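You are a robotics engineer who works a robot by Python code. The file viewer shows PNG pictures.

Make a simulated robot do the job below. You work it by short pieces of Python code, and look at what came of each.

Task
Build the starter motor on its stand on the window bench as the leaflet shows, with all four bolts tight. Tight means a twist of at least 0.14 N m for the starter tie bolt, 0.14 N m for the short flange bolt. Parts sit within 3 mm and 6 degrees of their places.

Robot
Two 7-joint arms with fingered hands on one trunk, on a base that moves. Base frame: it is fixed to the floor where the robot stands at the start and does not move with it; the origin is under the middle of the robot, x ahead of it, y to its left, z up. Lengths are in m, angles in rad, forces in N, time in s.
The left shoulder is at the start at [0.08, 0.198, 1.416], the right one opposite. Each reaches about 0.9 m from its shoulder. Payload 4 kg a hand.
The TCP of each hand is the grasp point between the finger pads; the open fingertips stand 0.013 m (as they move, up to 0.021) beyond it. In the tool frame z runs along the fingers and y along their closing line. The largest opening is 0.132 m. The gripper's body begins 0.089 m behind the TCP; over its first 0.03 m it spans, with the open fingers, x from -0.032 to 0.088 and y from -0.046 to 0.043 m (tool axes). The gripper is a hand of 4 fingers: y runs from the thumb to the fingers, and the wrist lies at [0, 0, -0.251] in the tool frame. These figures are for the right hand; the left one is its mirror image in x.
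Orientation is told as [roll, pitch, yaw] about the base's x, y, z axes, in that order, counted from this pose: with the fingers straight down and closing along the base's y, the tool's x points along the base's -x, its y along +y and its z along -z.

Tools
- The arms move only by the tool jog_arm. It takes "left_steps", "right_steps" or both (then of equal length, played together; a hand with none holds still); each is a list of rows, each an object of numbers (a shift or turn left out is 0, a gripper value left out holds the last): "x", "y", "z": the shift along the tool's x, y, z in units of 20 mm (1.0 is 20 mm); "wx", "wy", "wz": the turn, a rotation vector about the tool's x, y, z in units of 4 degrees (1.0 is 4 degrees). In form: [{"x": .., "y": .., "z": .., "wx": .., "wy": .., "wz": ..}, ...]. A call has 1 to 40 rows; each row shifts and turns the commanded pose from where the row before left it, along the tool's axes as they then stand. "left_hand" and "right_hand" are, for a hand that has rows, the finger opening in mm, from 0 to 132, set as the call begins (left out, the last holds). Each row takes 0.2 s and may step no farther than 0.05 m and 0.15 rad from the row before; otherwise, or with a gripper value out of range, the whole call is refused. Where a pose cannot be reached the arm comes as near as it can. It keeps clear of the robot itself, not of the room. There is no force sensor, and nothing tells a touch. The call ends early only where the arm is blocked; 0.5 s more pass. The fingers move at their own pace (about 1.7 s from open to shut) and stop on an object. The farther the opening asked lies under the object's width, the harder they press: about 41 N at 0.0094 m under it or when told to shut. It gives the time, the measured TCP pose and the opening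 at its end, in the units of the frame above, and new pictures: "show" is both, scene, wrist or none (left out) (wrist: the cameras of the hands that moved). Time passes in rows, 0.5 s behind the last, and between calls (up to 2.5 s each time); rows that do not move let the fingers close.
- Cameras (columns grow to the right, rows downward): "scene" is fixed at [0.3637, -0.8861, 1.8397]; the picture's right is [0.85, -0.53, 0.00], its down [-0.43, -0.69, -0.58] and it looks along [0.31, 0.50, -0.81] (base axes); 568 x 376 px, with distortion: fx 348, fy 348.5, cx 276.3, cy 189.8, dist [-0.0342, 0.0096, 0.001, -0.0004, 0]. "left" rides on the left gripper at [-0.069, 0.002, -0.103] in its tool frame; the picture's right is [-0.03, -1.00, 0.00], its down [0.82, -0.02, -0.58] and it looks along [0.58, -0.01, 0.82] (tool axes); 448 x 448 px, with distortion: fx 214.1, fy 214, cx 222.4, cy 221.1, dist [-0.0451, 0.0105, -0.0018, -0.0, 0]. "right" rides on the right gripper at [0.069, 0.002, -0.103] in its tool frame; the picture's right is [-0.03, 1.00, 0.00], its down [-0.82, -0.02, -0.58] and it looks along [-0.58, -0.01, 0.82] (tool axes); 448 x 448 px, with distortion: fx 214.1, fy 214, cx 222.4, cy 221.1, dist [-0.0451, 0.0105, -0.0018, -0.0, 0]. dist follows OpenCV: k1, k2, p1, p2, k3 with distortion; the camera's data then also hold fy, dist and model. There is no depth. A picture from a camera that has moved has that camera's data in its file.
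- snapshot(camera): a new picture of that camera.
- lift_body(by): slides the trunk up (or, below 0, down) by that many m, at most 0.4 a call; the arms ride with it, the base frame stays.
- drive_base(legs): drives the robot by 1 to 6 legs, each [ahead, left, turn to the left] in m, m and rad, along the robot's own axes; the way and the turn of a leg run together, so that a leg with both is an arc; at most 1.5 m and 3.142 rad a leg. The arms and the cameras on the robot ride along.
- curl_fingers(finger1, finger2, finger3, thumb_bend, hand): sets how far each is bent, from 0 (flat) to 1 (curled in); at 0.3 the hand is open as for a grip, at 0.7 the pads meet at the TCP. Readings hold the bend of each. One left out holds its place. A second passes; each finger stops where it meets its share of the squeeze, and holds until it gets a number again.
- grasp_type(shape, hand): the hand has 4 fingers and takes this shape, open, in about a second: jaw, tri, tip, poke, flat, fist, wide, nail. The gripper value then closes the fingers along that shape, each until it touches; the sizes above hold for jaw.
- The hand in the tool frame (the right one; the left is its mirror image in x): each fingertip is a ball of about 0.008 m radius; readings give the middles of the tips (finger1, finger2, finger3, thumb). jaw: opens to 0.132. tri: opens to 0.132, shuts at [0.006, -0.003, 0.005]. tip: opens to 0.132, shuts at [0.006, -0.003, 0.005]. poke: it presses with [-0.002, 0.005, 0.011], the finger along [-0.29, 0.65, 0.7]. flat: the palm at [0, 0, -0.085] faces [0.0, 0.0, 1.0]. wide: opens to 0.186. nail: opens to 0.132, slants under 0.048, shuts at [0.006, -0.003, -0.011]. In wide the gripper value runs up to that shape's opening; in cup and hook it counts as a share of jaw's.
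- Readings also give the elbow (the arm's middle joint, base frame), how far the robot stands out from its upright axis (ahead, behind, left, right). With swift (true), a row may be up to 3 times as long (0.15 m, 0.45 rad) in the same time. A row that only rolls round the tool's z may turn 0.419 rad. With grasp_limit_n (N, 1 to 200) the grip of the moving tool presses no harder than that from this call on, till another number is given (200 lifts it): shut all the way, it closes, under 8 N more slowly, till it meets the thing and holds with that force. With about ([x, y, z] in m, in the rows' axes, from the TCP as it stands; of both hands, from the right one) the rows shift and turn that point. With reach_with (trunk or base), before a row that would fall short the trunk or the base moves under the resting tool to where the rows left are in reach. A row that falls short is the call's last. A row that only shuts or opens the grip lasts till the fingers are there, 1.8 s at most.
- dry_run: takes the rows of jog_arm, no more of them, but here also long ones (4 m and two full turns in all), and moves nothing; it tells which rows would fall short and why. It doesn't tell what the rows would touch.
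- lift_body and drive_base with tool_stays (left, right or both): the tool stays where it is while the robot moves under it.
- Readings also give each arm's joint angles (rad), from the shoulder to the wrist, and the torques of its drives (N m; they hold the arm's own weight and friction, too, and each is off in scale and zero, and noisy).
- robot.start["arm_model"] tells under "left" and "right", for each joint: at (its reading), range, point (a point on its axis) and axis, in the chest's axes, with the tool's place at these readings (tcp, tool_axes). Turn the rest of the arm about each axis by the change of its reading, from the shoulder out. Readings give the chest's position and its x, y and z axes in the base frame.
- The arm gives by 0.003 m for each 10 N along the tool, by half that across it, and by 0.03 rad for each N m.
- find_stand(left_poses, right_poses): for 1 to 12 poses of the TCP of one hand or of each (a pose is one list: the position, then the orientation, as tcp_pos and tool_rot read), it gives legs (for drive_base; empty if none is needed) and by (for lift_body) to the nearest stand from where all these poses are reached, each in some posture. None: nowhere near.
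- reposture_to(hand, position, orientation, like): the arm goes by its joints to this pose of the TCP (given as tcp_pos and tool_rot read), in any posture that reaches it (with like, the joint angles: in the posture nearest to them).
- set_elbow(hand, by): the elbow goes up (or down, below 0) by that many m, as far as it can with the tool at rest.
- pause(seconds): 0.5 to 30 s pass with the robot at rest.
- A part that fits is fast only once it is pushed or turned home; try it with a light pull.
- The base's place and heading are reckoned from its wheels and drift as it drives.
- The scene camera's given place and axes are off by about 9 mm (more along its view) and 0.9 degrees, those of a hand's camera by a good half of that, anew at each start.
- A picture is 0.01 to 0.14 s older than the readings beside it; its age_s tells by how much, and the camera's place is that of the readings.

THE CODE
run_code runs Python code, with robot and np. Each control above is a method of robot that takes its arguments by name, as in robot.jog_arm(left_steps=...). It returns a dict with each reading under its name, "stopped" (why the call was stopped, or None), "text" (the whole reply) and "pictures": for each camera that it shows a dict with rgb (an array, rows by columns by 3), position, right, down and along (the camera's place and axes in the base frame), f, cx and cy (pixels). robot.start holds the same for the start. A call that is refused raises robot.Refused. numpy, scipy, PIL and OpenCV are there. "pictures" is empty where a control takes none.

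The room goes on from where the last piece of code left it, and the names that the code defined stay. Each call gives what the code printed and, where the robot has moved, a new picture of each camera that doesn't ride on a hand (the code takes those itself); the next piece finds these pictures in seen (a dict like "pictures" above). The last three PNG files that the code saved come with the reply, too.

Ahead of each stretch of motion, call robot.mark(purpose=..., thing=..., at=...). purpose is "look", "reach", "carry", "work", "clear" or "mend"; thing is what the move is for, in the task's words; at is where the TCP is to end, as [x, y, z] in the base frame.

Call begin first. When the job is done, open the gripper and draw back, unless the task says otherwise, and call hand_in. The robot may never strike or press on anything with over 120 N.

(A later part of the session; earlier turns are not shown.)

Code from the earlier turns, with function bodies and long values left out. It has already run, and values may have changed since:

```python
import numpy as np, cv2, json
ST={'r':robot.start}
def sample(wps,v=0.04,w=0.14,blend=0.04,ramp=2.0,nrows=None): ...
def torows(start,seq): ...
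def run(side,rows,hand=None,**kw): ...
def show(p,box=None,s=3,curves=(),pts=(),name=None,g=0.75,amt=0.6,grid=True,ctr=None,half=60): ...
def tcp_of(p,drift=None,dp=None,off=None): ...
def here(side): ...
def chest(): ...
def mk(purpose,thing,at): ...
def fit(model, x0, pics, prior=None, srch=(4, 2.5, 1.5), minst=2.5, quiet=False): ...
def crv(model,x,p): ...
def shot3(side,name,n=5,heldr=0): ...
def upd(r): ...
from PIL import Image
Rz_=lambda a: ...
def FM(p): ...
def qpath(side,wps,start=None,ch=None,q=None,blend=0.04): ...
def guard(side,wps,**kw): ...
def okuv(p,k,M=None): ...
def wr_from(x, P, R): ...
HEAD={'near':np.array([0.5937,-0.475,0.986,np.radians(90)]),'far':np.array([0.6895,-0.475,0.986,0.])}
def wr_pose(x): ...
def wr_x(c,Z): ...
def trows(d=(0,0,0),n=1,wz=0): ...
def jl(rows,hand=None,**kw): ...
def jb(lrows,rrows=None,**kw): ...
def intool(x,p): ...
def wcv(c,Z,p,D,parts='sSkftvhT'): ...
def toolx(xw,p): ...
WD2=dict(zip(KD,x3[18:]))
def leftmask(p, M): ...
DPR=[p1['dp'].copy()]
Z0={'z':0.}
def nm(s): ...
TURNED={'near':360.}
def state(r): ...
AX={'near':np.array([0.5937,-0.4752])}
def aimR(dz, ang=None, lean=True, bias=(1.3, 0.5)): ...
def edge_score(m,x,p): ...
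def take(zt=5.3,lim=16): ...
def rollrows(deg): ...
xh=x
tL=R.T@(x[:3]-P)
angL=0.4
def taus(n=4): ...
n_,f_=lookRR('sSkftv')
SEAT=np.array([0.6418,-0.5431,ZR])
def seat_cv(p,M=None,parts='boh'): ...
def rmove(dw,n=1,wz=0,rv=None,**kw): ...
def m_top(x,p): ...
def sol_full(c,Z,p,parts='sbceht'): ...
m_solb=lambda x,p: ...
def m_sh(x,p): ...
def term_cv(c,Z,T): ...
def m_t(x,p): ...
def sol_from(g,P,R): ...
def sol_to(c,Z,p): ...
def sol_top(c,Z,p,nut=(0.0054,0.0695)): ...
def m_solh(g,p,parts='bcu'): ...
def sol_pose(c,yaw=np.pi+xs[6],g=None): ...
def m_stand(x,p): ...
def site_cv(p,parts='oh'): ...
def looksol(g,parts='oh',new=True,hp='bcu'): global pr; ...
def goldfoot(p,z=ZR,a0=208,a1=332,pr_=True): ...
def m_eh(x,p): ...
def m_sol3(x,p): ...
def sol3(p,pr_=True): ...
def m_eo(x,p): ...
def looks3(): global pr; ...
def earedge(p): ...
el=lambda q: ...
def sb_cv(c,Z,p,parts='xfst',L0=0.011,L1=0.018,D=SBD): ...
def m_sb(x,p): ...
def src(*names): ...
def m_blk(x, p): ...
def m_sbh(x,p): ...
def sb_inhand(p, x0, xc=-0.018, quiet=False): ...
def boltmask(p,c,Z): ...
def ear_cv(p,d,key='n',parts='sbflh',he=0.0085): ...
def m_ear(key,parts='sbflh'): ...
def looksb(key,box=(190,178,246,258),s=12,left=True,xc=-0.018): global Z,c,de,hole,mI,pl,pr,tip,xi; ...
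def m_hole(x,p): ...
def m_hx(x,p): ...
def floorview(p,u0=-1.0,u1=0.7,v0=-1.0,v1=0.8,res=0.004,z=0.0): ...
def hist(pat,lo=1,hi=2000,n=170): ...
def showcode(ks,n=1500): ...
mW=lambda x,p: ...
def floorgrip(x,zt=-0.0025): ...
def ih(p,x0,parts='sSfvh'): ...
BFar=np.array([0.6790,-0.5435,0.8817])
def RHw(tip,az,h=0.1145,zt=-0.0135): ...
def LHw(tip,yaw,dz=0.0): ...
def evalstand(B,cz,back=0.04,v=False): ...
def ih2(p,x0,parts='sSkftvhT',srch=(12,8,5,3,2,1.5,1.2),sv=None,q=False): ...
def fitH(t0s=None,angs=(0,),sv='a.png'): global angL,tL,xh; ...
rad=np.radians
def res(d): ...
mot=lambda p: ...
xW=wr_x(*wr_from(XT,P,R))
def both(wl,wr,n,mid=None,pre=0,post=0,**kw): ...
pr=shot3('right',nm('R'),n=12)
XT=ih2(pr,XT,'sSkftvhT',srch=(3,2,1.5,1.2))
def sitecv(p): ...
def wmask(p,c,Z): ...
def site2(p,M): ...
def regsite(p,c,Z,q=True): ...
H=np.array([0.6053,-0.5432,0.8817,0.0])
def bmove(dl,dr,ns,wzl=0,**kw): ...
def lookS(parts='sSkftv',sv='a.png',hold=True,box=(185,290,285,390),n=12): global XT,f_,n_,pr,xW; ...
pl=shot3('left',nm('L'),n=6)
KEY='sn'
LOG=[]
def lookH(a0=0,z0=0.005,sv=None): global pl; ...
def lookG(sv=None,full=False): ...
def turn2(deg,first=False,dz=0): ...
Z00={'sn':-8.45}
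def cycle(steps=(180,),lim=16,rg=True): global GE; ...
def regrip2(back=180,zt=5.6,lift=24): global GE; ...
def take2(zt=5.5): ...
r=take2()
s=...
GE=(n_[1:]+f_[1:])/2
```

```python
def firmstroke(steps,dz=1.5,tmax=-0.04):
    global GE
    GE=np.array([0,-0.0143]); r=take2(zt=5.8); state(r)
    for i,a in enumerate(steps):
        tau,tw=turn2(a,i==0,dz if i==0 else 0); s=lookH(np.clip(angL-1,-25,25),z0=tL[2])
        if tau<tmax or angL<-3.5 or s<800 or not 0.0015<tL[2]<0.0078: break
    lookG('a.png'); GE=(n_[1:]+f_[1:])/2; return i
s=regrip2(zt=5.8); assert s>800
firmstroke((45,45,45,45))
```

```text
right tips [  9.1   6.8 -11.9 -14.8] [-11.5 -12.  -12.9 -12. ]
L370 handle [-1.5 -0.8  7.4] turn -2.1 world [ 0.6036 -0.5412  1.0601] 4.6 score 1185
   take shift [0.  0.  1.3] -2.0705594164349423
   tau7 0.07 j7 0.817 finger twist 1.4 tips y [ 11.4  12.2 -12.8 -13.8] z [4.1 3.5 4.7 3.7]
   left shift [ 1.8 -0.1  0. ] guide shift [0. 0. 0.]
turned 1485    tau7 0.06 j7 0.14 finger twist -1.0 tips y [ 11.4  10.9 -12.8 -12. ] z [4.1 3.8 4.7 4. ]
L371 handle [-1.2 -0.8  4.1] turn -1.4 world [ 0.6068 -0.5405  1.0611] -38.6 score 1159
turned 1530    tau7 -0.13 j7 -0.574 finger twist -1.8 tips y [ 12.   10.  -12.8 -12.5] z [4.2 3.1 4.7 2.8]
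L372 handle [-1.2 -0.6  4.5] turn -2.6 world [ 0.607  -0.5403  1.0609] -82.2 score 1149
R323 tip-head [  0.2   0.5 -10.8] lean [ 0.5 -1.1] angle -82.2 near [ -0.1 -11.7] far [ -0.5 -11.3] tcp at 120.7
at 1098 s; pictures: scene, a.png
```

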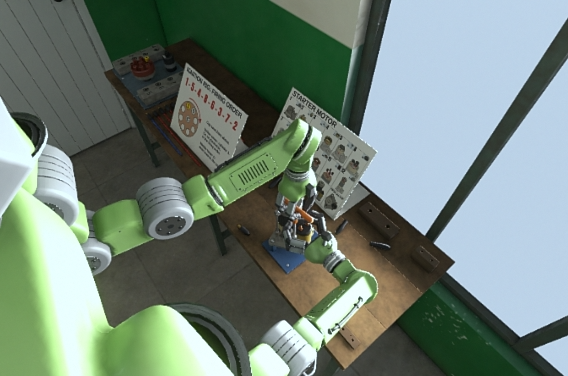

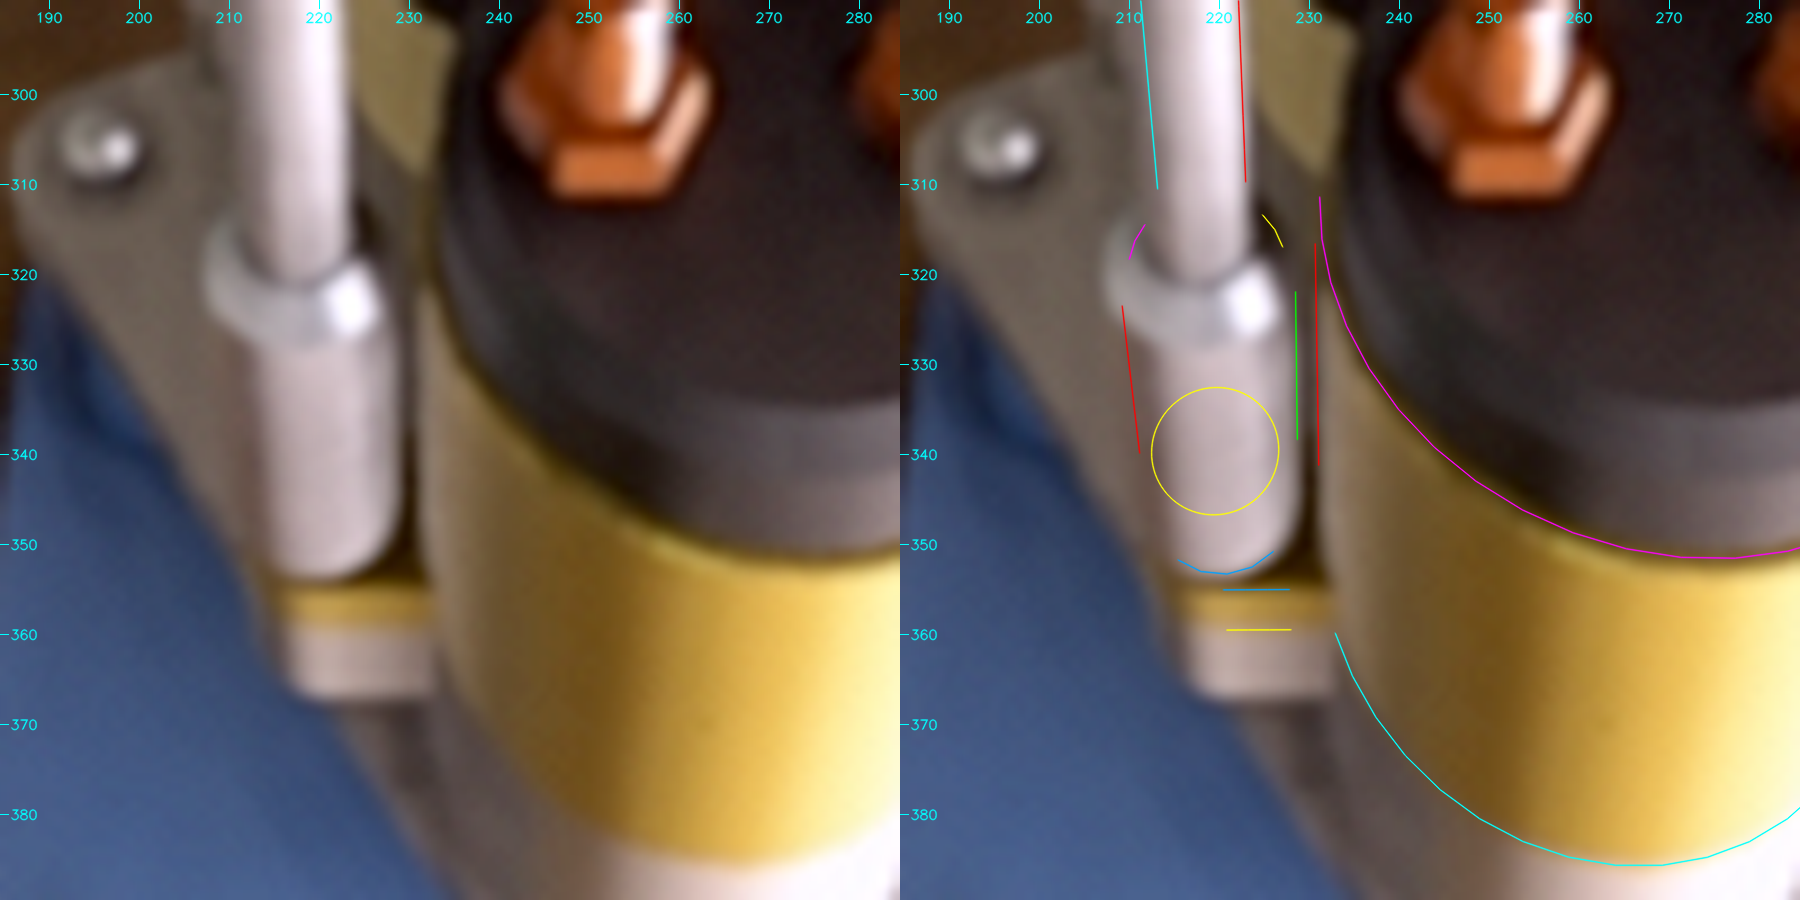

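```python
v=taus(3); print(v); state(ST['r']); s=lookH(-3,z0=tL[2])
print(np.degrees(np.arctan2(here('left')[1][1,0],here('left')[1][0,0])))
```

```text
tau7 [-0.08 -0.11 -0.08] mean -0.09
[[-0.3  14.86 13.2   4.25 -0.04 -0.29 -0.08]
 [-0.09 14.5  13.41  4.35  0.01 -0.32 -0.11]
 [-0.13 14.57 13.31  4.2  -0.01 -0.3  -0.08]]
   tau7 -0.08 j7 -0.571 finger twist -2.6 tips y [ 12.   10.  -12.8 -11.5] z [4.2 3.1 4.7 4.3]
L373 handle [-0.9 -0.6  4.5] turn -2.3 world [ 0.6073 -0.541   1.0611] -82.4 score 1195
-84.64845149128432
at 1100 s; pictures: scene
```

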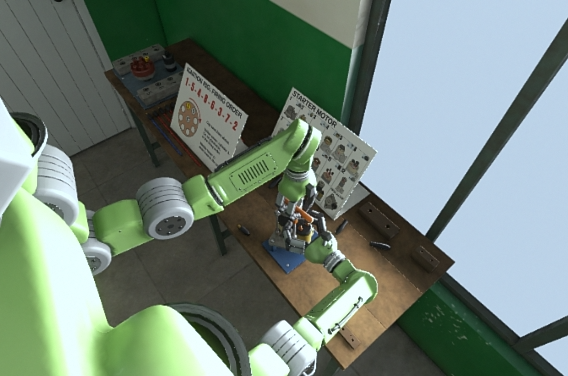

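```python
tau,tw=turn2(15); s=lookH(-4,z0=tL[2]); v=taus(2); lookG('a.png')
```

```text
turned 1545    tau7 -0.21 j7 -0.808 finger twist -3.1 tips y [ 12.   10.  -14.1 -12.2] z [4.2 3.1 4.4 3.9]
L374 handle [-0.9 -0.6  3.9] turn -3.1 world [ 0.6063 -0.5409  1.0613] -96.5 score 1240
tau7 [-0.15 -0.11] mean -0.13
R324 tip-head [  0.2   0.4 -10.6] lean [ 0.5 -1. ] angle -96.5 near [  0.1 -11.7] far [ -0.3 -11.3] tcp at 120.7
at 1101 s; pictures: scene, a.png
```

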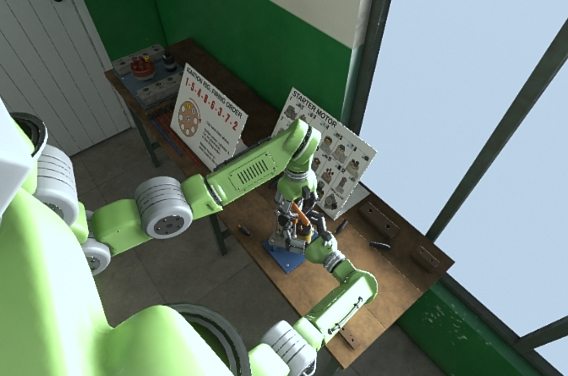

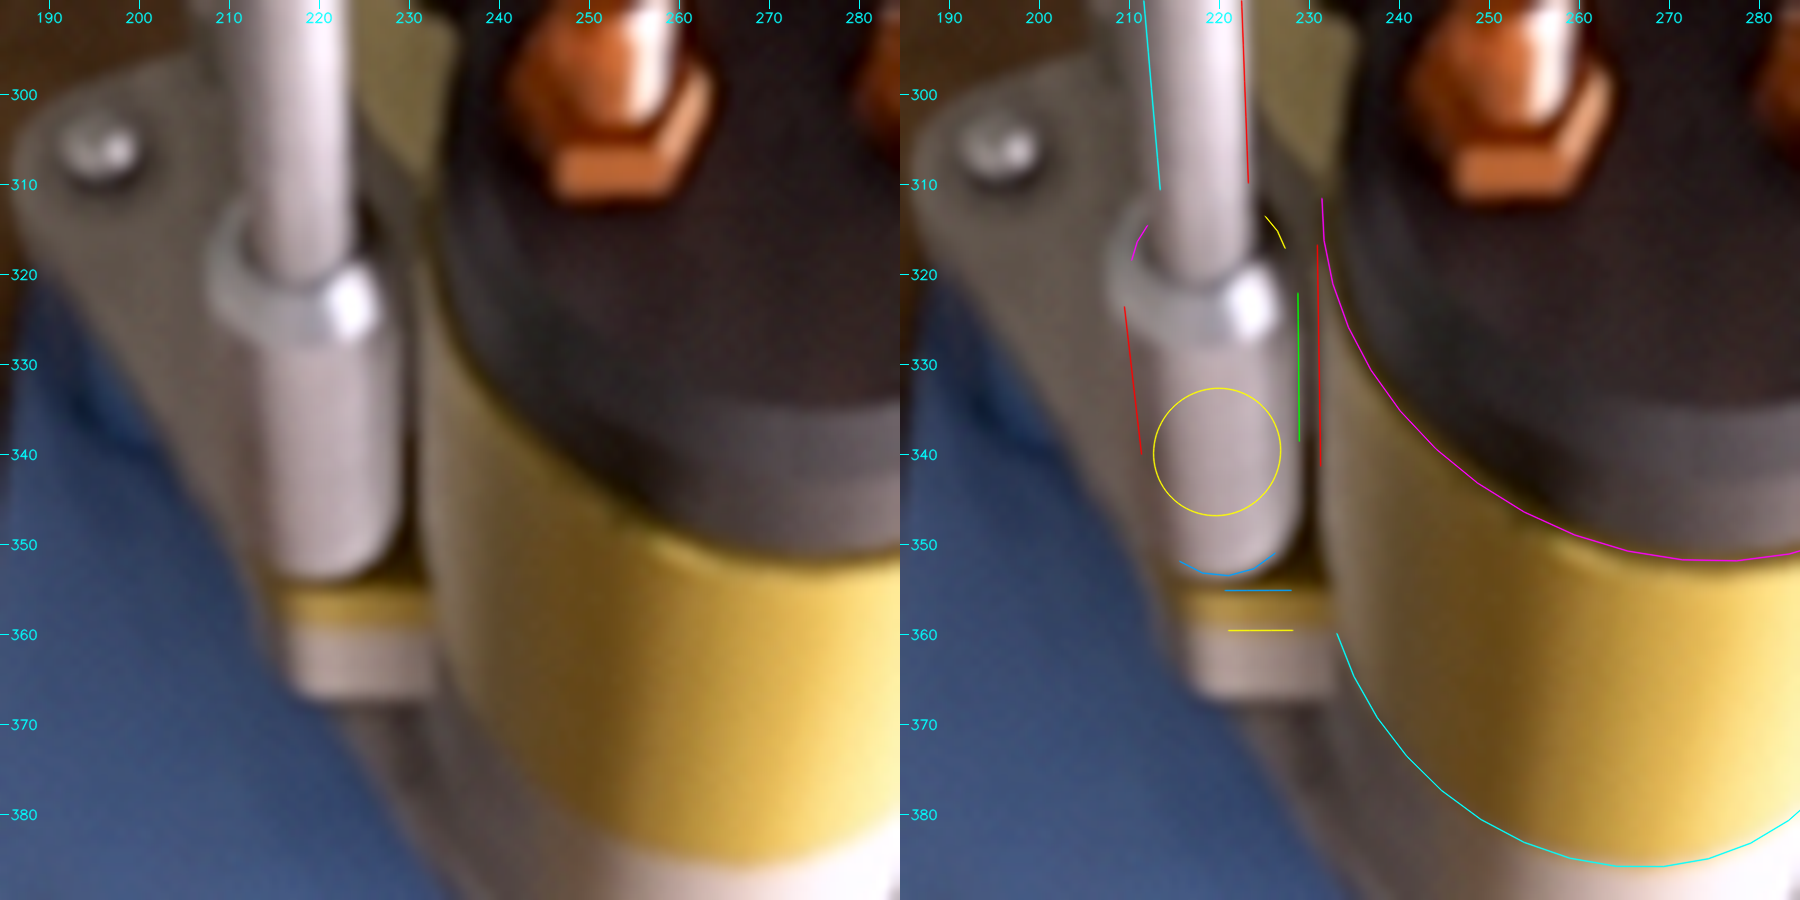

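```python
mk('clear','wrench off the near short flange bolt',here('left')[0]+[0,0,0.016])
r=jl(rollrows(-4.0)); state(r); s=lookH(-1.5,z0=tL[2]); z0=xh[2]; tq0=np.array(r['left_joint torques'])
assert r['left_joint torques'][6]<0.2
r=bmove([(-0.5,-1,11)],[(0,0.8,7)],[3]); state(r); print((np.array(r['left_joint torques'])-tq0).round(2)); s=lookH(-1.5,z0=tL[2]); xW[2]+=xh[2]-z0; lookG('a.png')
```

```text
tau7 0.05 j7 -0.757 finger twist -2.1 tips y [ 11.6  10.  -13.3 -12.2] z [4.3 3.1 4.1 4.2]
L375 handle [-0.9 -0.7  4. ] turn -1.6 world [ 0.6074 -0.5411  1.0612] -94.7 score 1269
   tau7 0.07 j7 -0.775 finger twist -0.3 tips y [ 11.6  11.9 -13.3 -12.6] z [4.3 3.7 4.1 3.9]
[-0.17  2.6   2.23  0.95  0.01 -0.06  0.02]
L376 handle [-0.9 -0.7  3.9] turn -1.0 world [ 0.6064 -0.5416  1.072 ] -95.3 score 1268
R325 tip-head [-0.8 -1.2 -0.3] lean [ 0.7 -0.7] angle -95.3 near [ -0.3 -13.1] far [ -0.8 -12.9] tcp at 117.7
at 1103 s; pictures: scene, a.png
```

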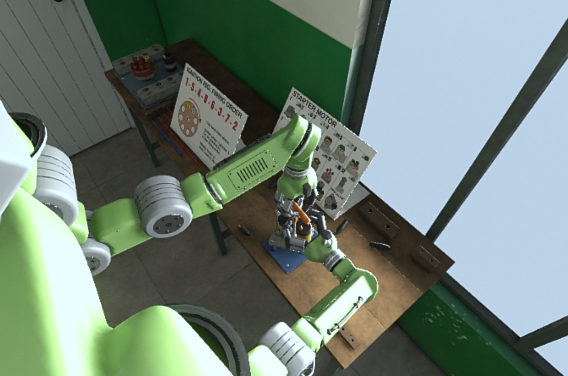

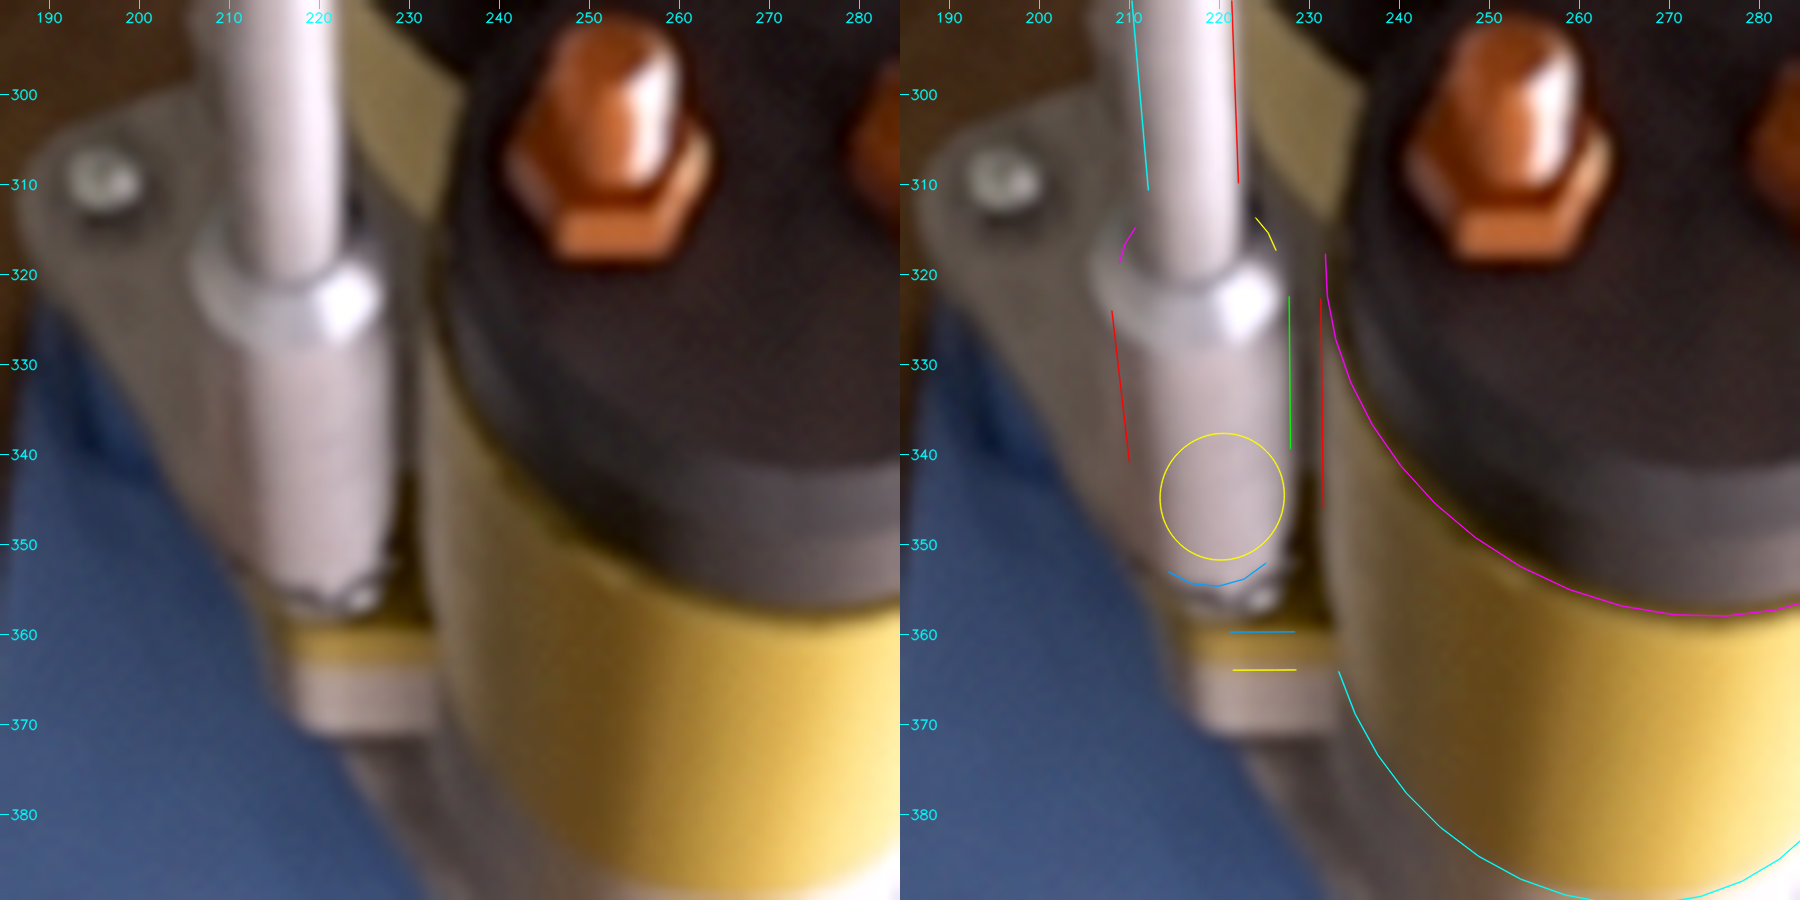

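```python
hl,hr=here('left'),here('right'); t0=np.array([0.6045,-0.5445,0.0])
tp_=[(0.599,-0.560,0.002),(0.612,-0.588,0.003),(0.642,-0.596,0.003),(0.675,-0.588,0.003),(0.693,-0.560,0.003)]
pathP=sample([(np.zeros(3),np.eye(3))]+[(np.array(k)-t0,np.eye(3)) for k in tp_],nrows=13,blend=0.02,ramp=3)
N=len(pathP); ang=rad(-2)-xh[3]; sm=lambda t:t*t*(3-2*t)
sl=[(hl[0]+p[0],Rz_(ang*sm(np.clip((i+1)/(N-1),0,1)))@hl[1]) for i,p in enumerate(pathP)]; sr=[(hr[0]+p[0]+np.array([0,0.001,0])*(i+1)/N,hr[1]) for i,p in enumerate(pathP)]
LR,RR=torows(hl,sl),torows(hr,sr); print(N,max(abs(k.get('wz',0))*4 for k in LR),max(np.linalg.norm([k.get(a,0) for a in 'xyz'])*20 for k in LR))
t_=robot.dry_run(left_steps=LR,right_steps=RR)['text']; print(t_[:300])
print(min(np.hypot(*(p[0][:2]+t0[:2]-SEAT[:2])) for p in pathP[1:])-0.0346, guard('left',sl[3::3],blend=0.01),guard('right',sr[3::3],blend=0.01),qpath('right',sr[3::3],blend=0.01)[-1].round(2))
```

```text
13 11.55348 14.02251711213076
every row is in reach
left fingertips at the last pose, as now bent (base frame): [[0.735, -0.504, 1.074], [0.771, -0.502, 1.074], [0.77, -0.477, 1.074], [0.734, -0.479, 1.074]]
right fingertips at the last pose, as now bent (base frame): [[0.775, -0.488, 1.02], [0.776, -0.488, 0.984], [0.731, -0.49
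0.007027594577094273 0.16 0.168 [ 0.08  0.81 -0.19  0.4   2.19 -1.86  0.03]
at 1103 s; pictures: scene
```

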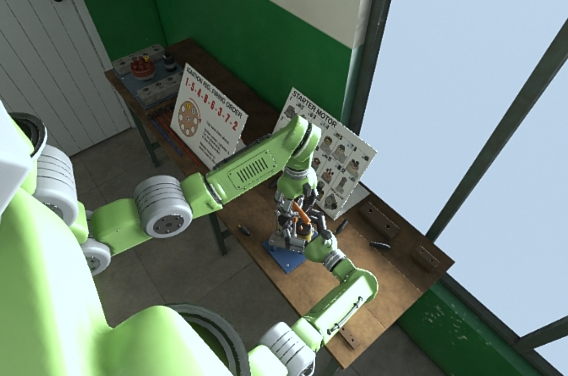

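```python
pathP=sample([(np.zeros(3),np.eye(3))]+[(np.array(k)-t0,np.eye(3)) for k in tp_],nrows=15,blend=0.02,ramp=3)
N=len(pathP); wv=np.r_[0.3,0.7,np.ones(N-4),0.7,0.3]; cw_=np.cumsum(wv)/wv.sum()
sl=[(hl[0]+p[0],Rz_(ang*cw_[i])@hl[1]) for i,p in enumerate(pathP)]; sr=[(hr[0]+p[0]+np.array([0,0.001,0])*(i+1)/N,hr[1]) for i,p in enumerate(pathP)]
LR,RR=torows(hl,sl),torows(hr,sr); print(max(abs(k.get('wz',0))*4 for k in LR))
KEY='sf'; H=np.r_[BFar,rad(-2)]
mk('carry','socket wrench',RHw(BFar,90)[0])
r=jb(LR+[Z0],RR+[Z0]); print(r['text'].split('\n')[0],r['stopped'],chest()[0],r['left_joint angles'],r['right_joint angles']); state(r)
s=lookH(-1,z0=tL[2]); XT[3:]=0
pr=shot3('right',nm('R'),n=12); pr['dp']=DPR[0].copy()
P,R=tcp_of(pr); cw,Zw=wr_from(XT,P,R)
Image.fromarray(np.hstack([show(pr,s=2,g=0.8,curves=wcv(cw,Zw,pr,WD2,'sSkftv')),show(pr,box=(130,270,258,398),s=7,g=0.8,curves=sitecv(pr))])).save('a.png')
```

```text
7.17628
t: 1106.8 None [ 0.1046 -0.6447  1.421 ] [-0.36, 0.487, 0.822, 0.599, 2.201, 2.445, 0.798] [0.079, 0.784, -0.063, 0.264, 2.194, -1.859, -0.003]
   tau7 0.07 j7 0.798 finger twist -0.3 tips y [ 11.6  11.9 -13.3 -12.6] z [4.3 3.7 4.1 3.9]
L377 handle [-1.  -0.3  4.2] turn -0.7 world [ 0.6923 -0.5582  1.0723] -2.1 score 1118
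at 1107 s; pictures: scene, a.png
```

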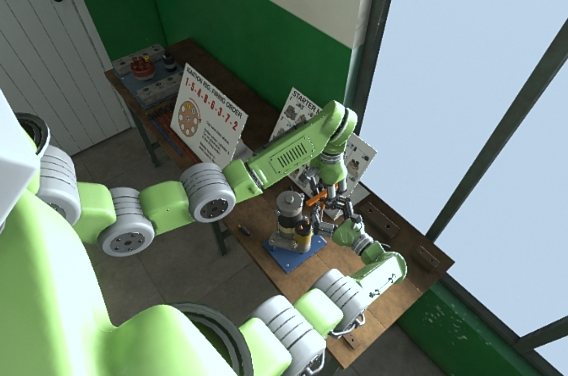

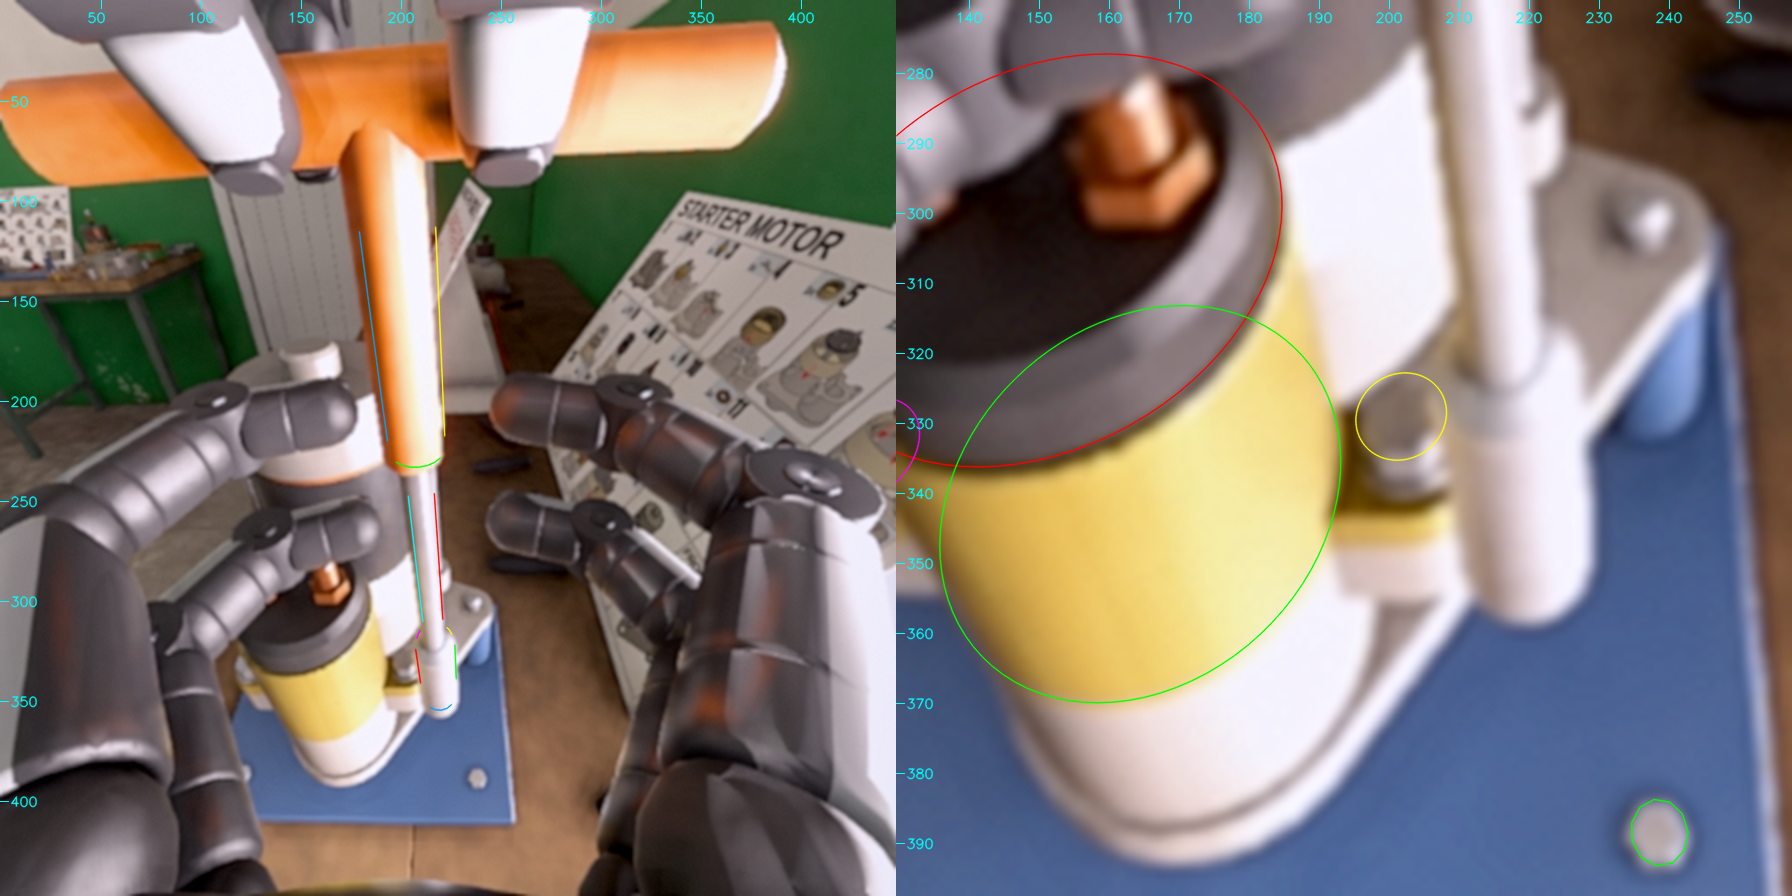

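```python
def lookW(x0,parts='sSkftvhT',srch=(12,8,5,3,2,1.5,1.2)):
    global xW,XT,n_,f_
    ML=leftmask(pr,FM(pr).copy()); m=lambda x,p:[okuv(p,k,ML) for k in wcv(*wr_pose(x),p,WD2,parts)]
    xW=fit(m,x0,[pr],prior=(0.003,0.003,0.003,0.03,0.03,0.05),srch=srch,quiet=True); XT=toolx(xW,pr); n_,f_=intool(xW,pr); print('score',round(edge_score(m,xW,pr))); return m
x0=wr_x(cw,Zw); x0[5]=xh[3]; x0[3]-=0.012
m=lookW(x0); M=regsite(pr,*wr_pose(xW),q=False); DPR[0]=pr['dp'].copy(); m=lookW(xW,srch=(5,3,2,1.5,1.2))
xx=fit(lambda x,p:sb_cv(x[:3],Rz_(x[3]),p,'xf'),np.r_[BFar,rad(28)],[pr],prior=[0.002,0.002,1e-5,0.3],srch=(2,1.5,1.2),minst=1.5); print((np.degrees(xx[3])+30)%60)
Image.fromarray(np.hstack([show(pr,box=(182,312,222,357),s=20,g=1.2,amt=1.2),show(pr,box=(182,312,222,357),s=20,g=1.2,curves=[k[0] for k in sb_cv(xx[:3],Rz_(xx[3]),pr,'xf')+site2(pr,M)])])).save('a.png'); show(pr,s=2,g=1.1,curves=crv(m,xW,pr),name='b.png');
```

```text
tip-head [ 17.1 -18.5   1.1] lean [-0.9 -0.7] angle -2.2 near [ -3.  -16.1] far [ -2.6 -15.9] tcp at 117.0
score 2174
reg R326 [-0.8  1.5  0.7 -0.1 -0.1 -0. ] rms px 0.36 96
tip-head [ 16.6 -18.5   1.7] lean [-0.9 -0.7] angle -2.2 near [ -3.  -16.1] far [ -2.6 -16. ] tcp at 117.0
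score 2174
fit [ 677.  -543.3  881.7  394.9] +- [  0.28   0.26   0.01 140.5 ] rms px 0.47 n 26
52.62788421260353
b.png R326 box (0, 0, 448, 448) s 2
at 1107 s; pictures: a.png, b.png
```

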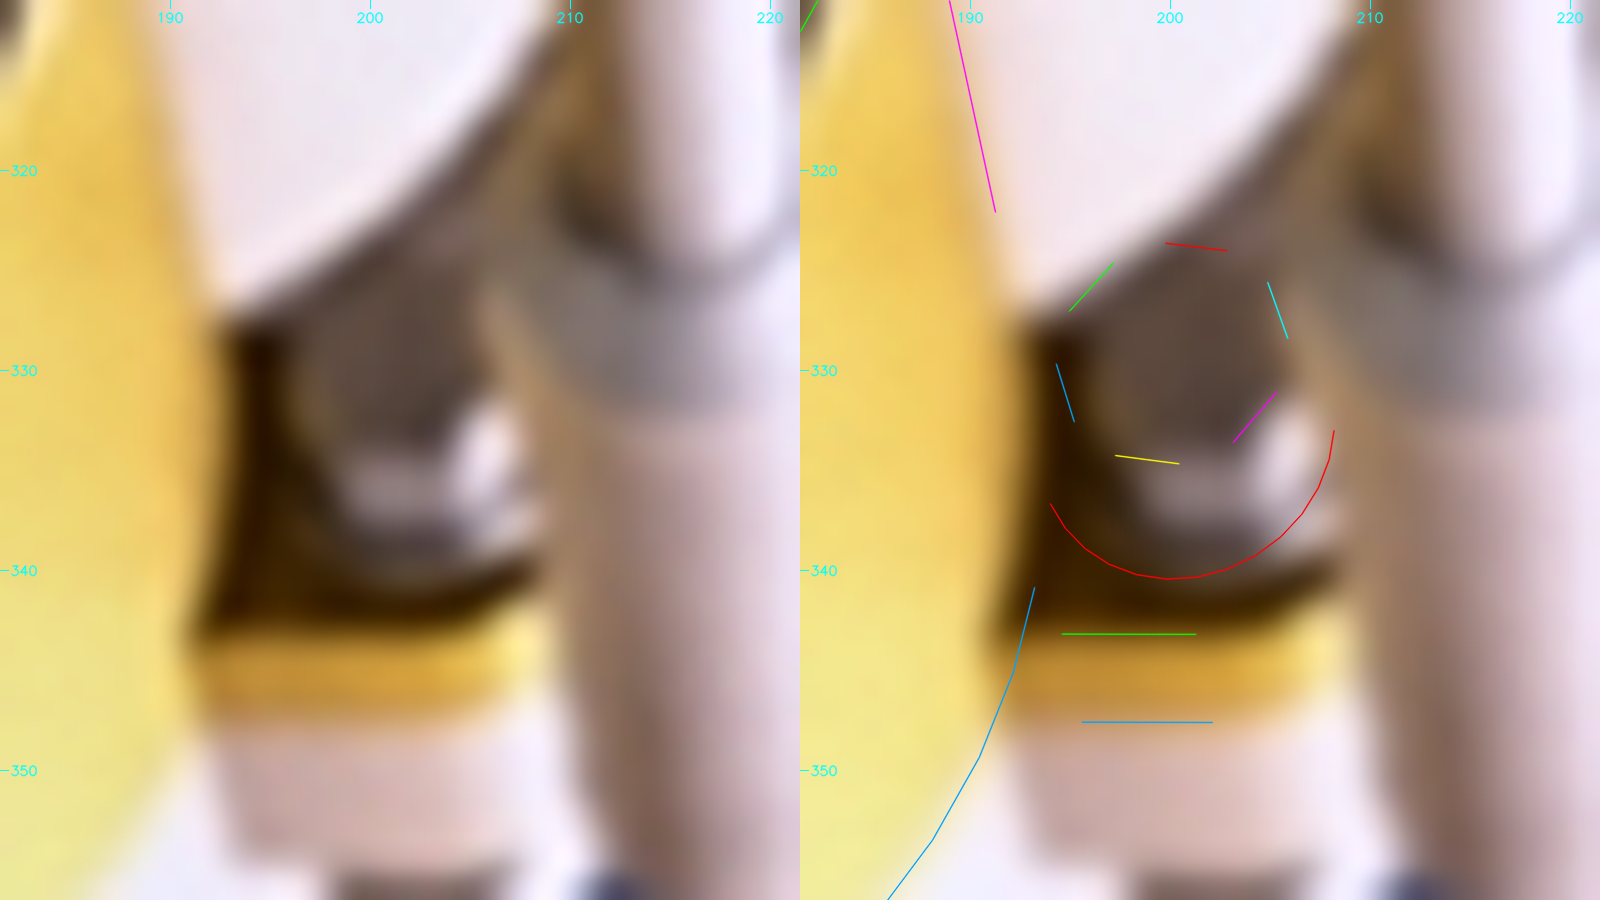

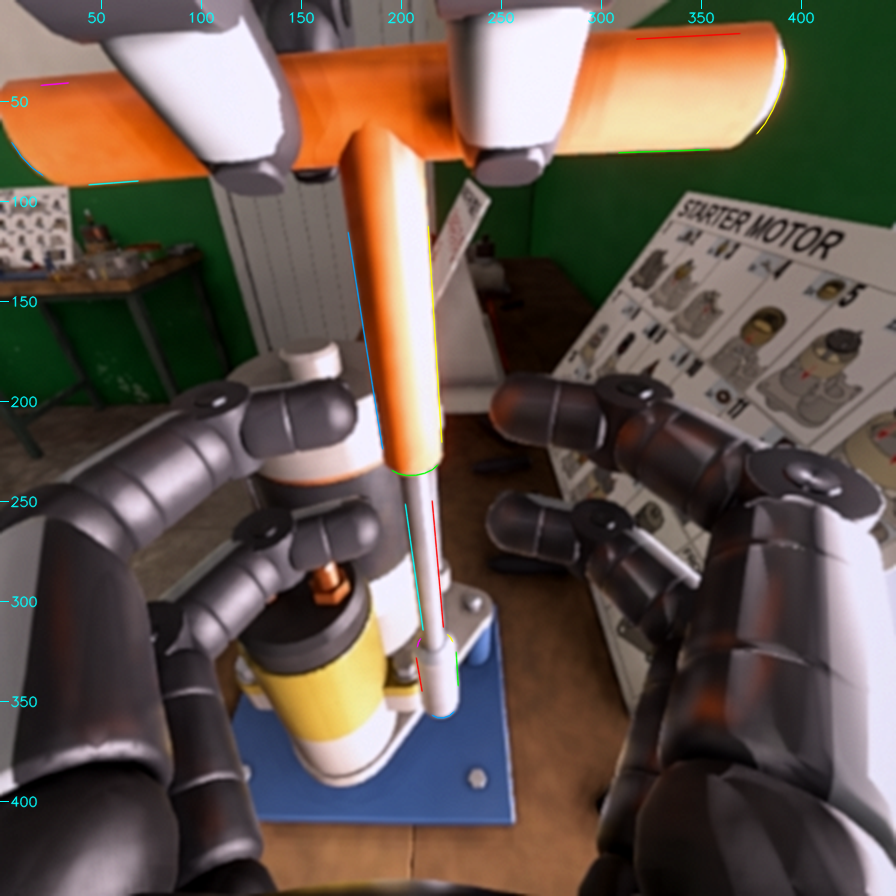

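```python
H=np.array([0.6788,-0.5436,0.8817,rad(-1.5)]); HEAD['sf']=H.copy()
r=run('right',trows((0,-2.7,-1.2),1))
r=upd(robot.jog_arm(right_steps=[Z0],right_hand=0,grasp_limit_n=10)); tp=np.array(r['right_fingertips']); print('right tips',(tp[:,1]*1000).round(1),(tp[:,2]*1000).round(1))
assert tp[0,1]-tp[3,1]>0.021 and tp[1,1]-tp[2,1]>0.016,'right missed'
XT[1]+=0.0027; XT[2]+=0.0012
r=jl([Z0],hand=30); lookS('sSkftvhT',box=(160,290,260,390)); s=lookH(-1,z0=0.005)
```

```text
right tips [ 12.4   9.8 -10.3 -14.3] [-10.9 -12.1 -11.9 -11. ]
R327 tip-head [ 15.6 -19.5   1.7] lean [-0.8 -0.4] angle -1.6 near [  0.1 -14.6] far [  0.5 -14.7] tcp at 118.7
L378 handle [ 0.6 -0.9  7.7] turn -1.4 world [ 0.6944 -0.5572  1.0705] -1.5 score 1180
at 1111 s; pictures: scene, a.png
```

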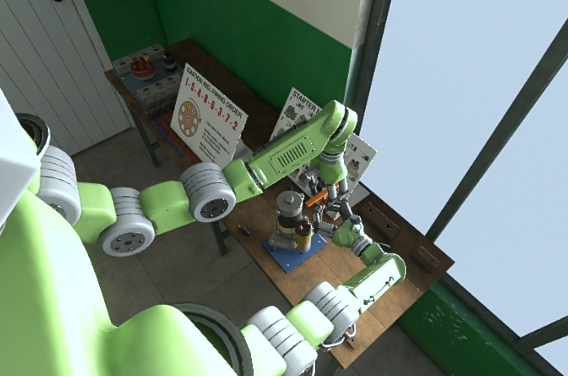

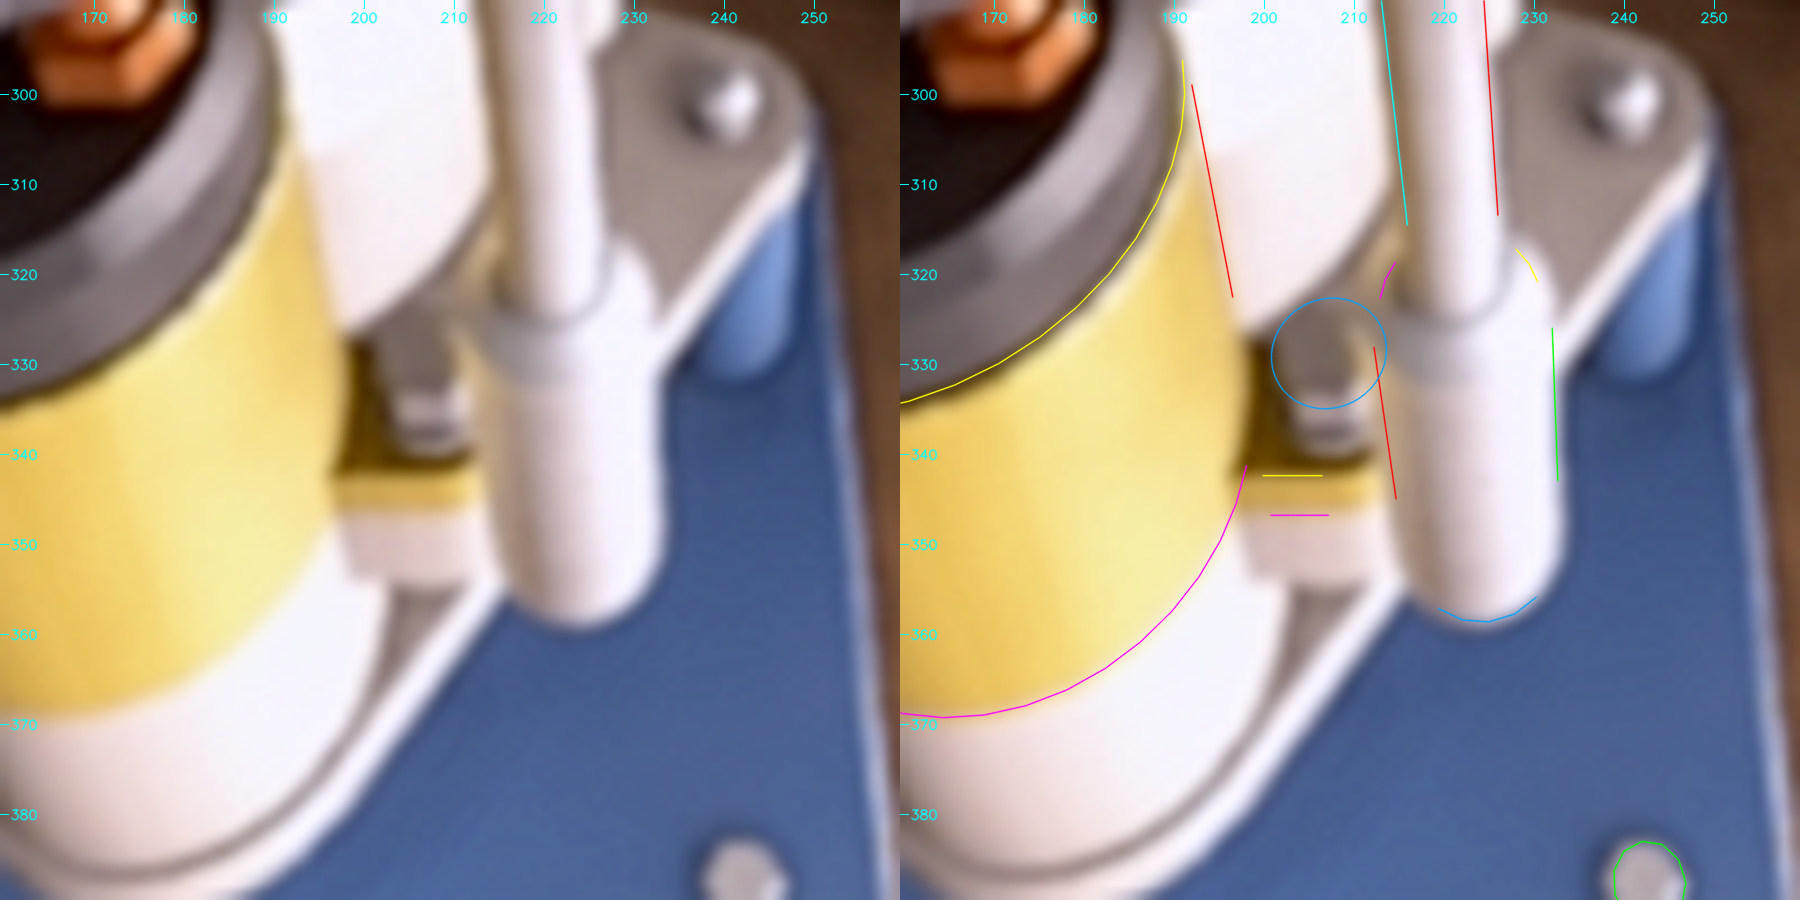

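```python
xW[5]=xh[3]
wr=aimR(0.0045,-1.5,bias=(0.8,0.6)); PL,RL=here('left'); P,R=here('right')
wl=(np.r_[H[0]+0.0003,H[1]+0.001,xh[2]+0.0028+0.005]-(tcp_of(pl)[0]-PL),Rz_(rad(-1.5)-xh[3]-rad(angL))@RL); print((wr[0]-P)*1000,(wl[0]-PL)*1000)
r=both(wl,wr,5,mid=(0.004,0.002,0.001))
lookS('sSkftvhT',box=(170,290,270,390)); s=lookH(0,z0=0.005)
```

```text
[-13.3252  18.2204   3.0527] [-14.6665  15.4078   0.0719]
t: 1112.3 None errL [-0.1 -1.1 -0.4] errR [ 0.1  0.5 -0.4] chest 1.4192
R328 tip-head [-0.1  2.9  4.6] lean [ 0.  -1.6] angle -1.9 near [ -0.1 -14.8] far [  0.2 -14.7] tcp at 118.6
L379 handle [-0.3 -2.1  2. ] turn -0.4 world [ 0.6788 -0.5416  1.0759] -1.4 score 1041
at 1112 s; pictures: scene, a.png
```

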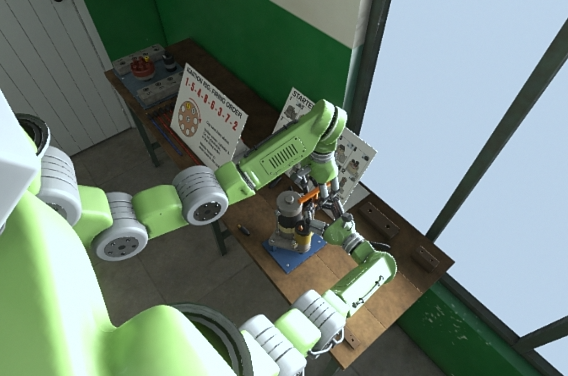

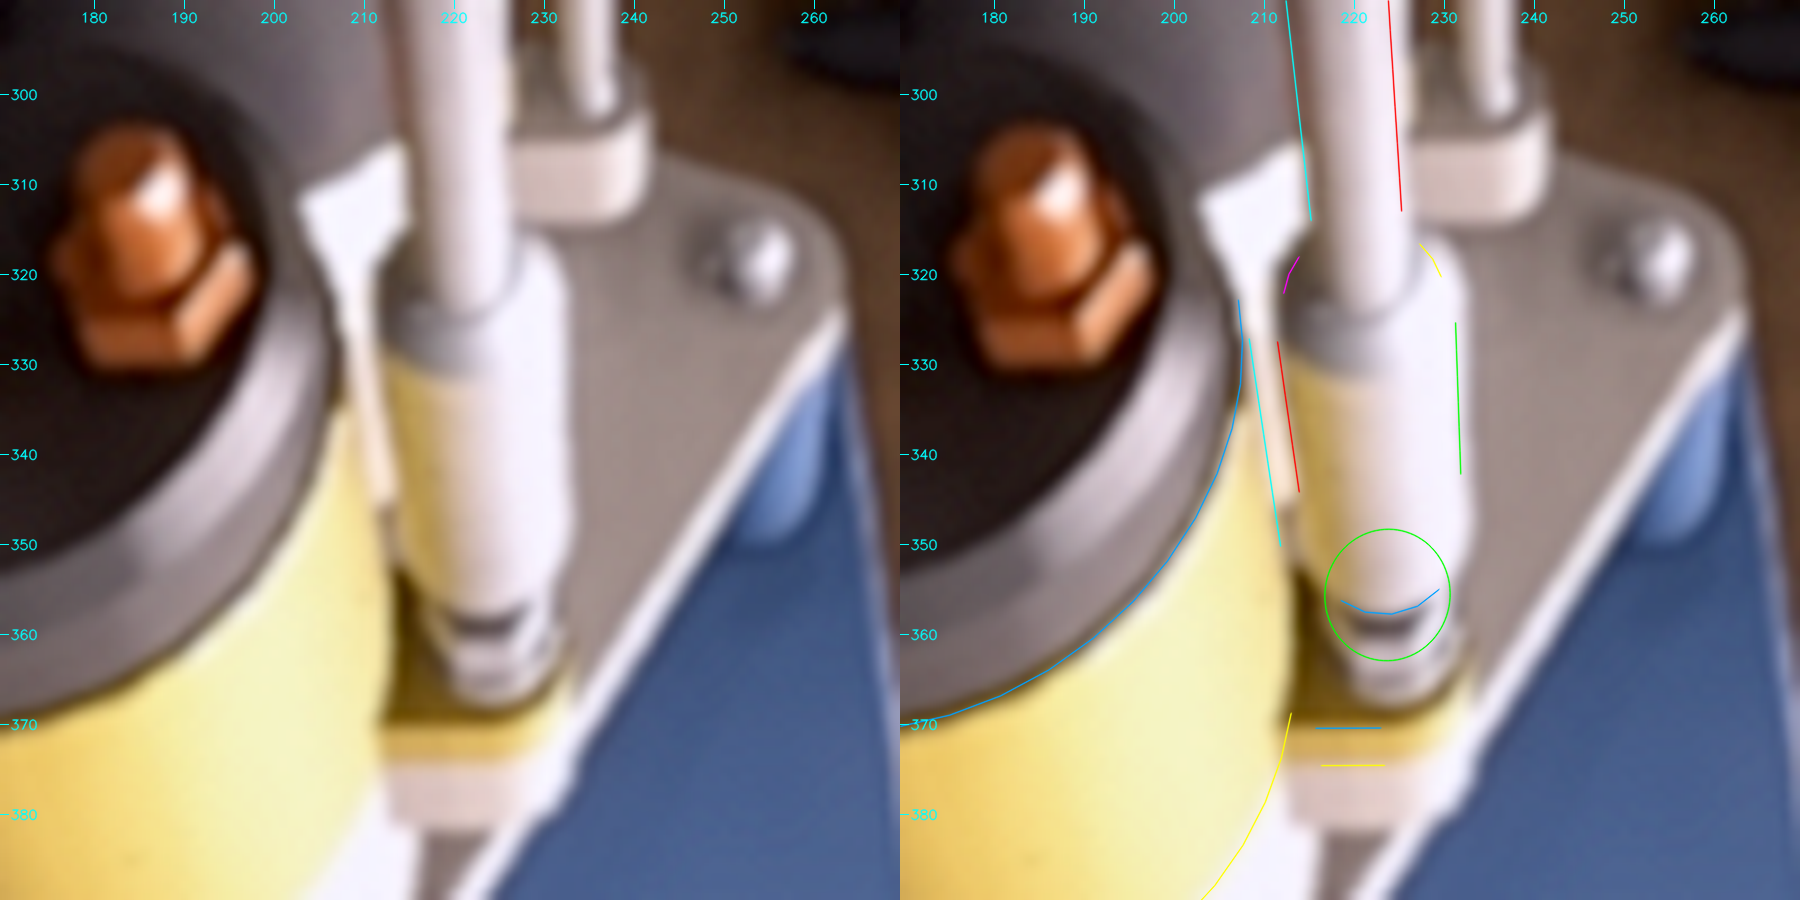

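```python
r=bmove([(0.4,-0.2,-1.0)],[(0.4,-2.1,-3.8)],[2])
lookS('sSkftvhT',box=(170,290,270,390),sv='b.png'); e=(xW[:3]-H[:3])*1000
if abs(e[0]-0.3)<0.8 and abs(e[1]-0.7)<0.9:
    tq0=np.array(ST['r']['right_joint torques']); dz=-6.5-e[2]; cx,cy=0.3-e[0],0.6-e[1]
    r=bmove([(0,0,-2),(0,0,dz+2)],[(cx,cy,-2),(0,0,dz+2)],[1,3]); print((np.array(r['right_joint torques'])-tq0).round(2),r['right_fingertips'])
    lookS('sSkftvhT',box=(170,290,270,390))
s=lookH(0,z0=0.005)
```

```text
R329 tip-head [0.2 2.6 0.4] lean [-0.2 -2.2] angle -2.0 near [ -0.  -14.6] far [  0.5 -14.3] tcp at 118.8
L380 handle [-1.7 -1.5  5. ] turn 0.3 world [ 0.6776 -0.542   1.071 ] -2.0 score 1209
at 1113 s; pictures: scene, b.png
```

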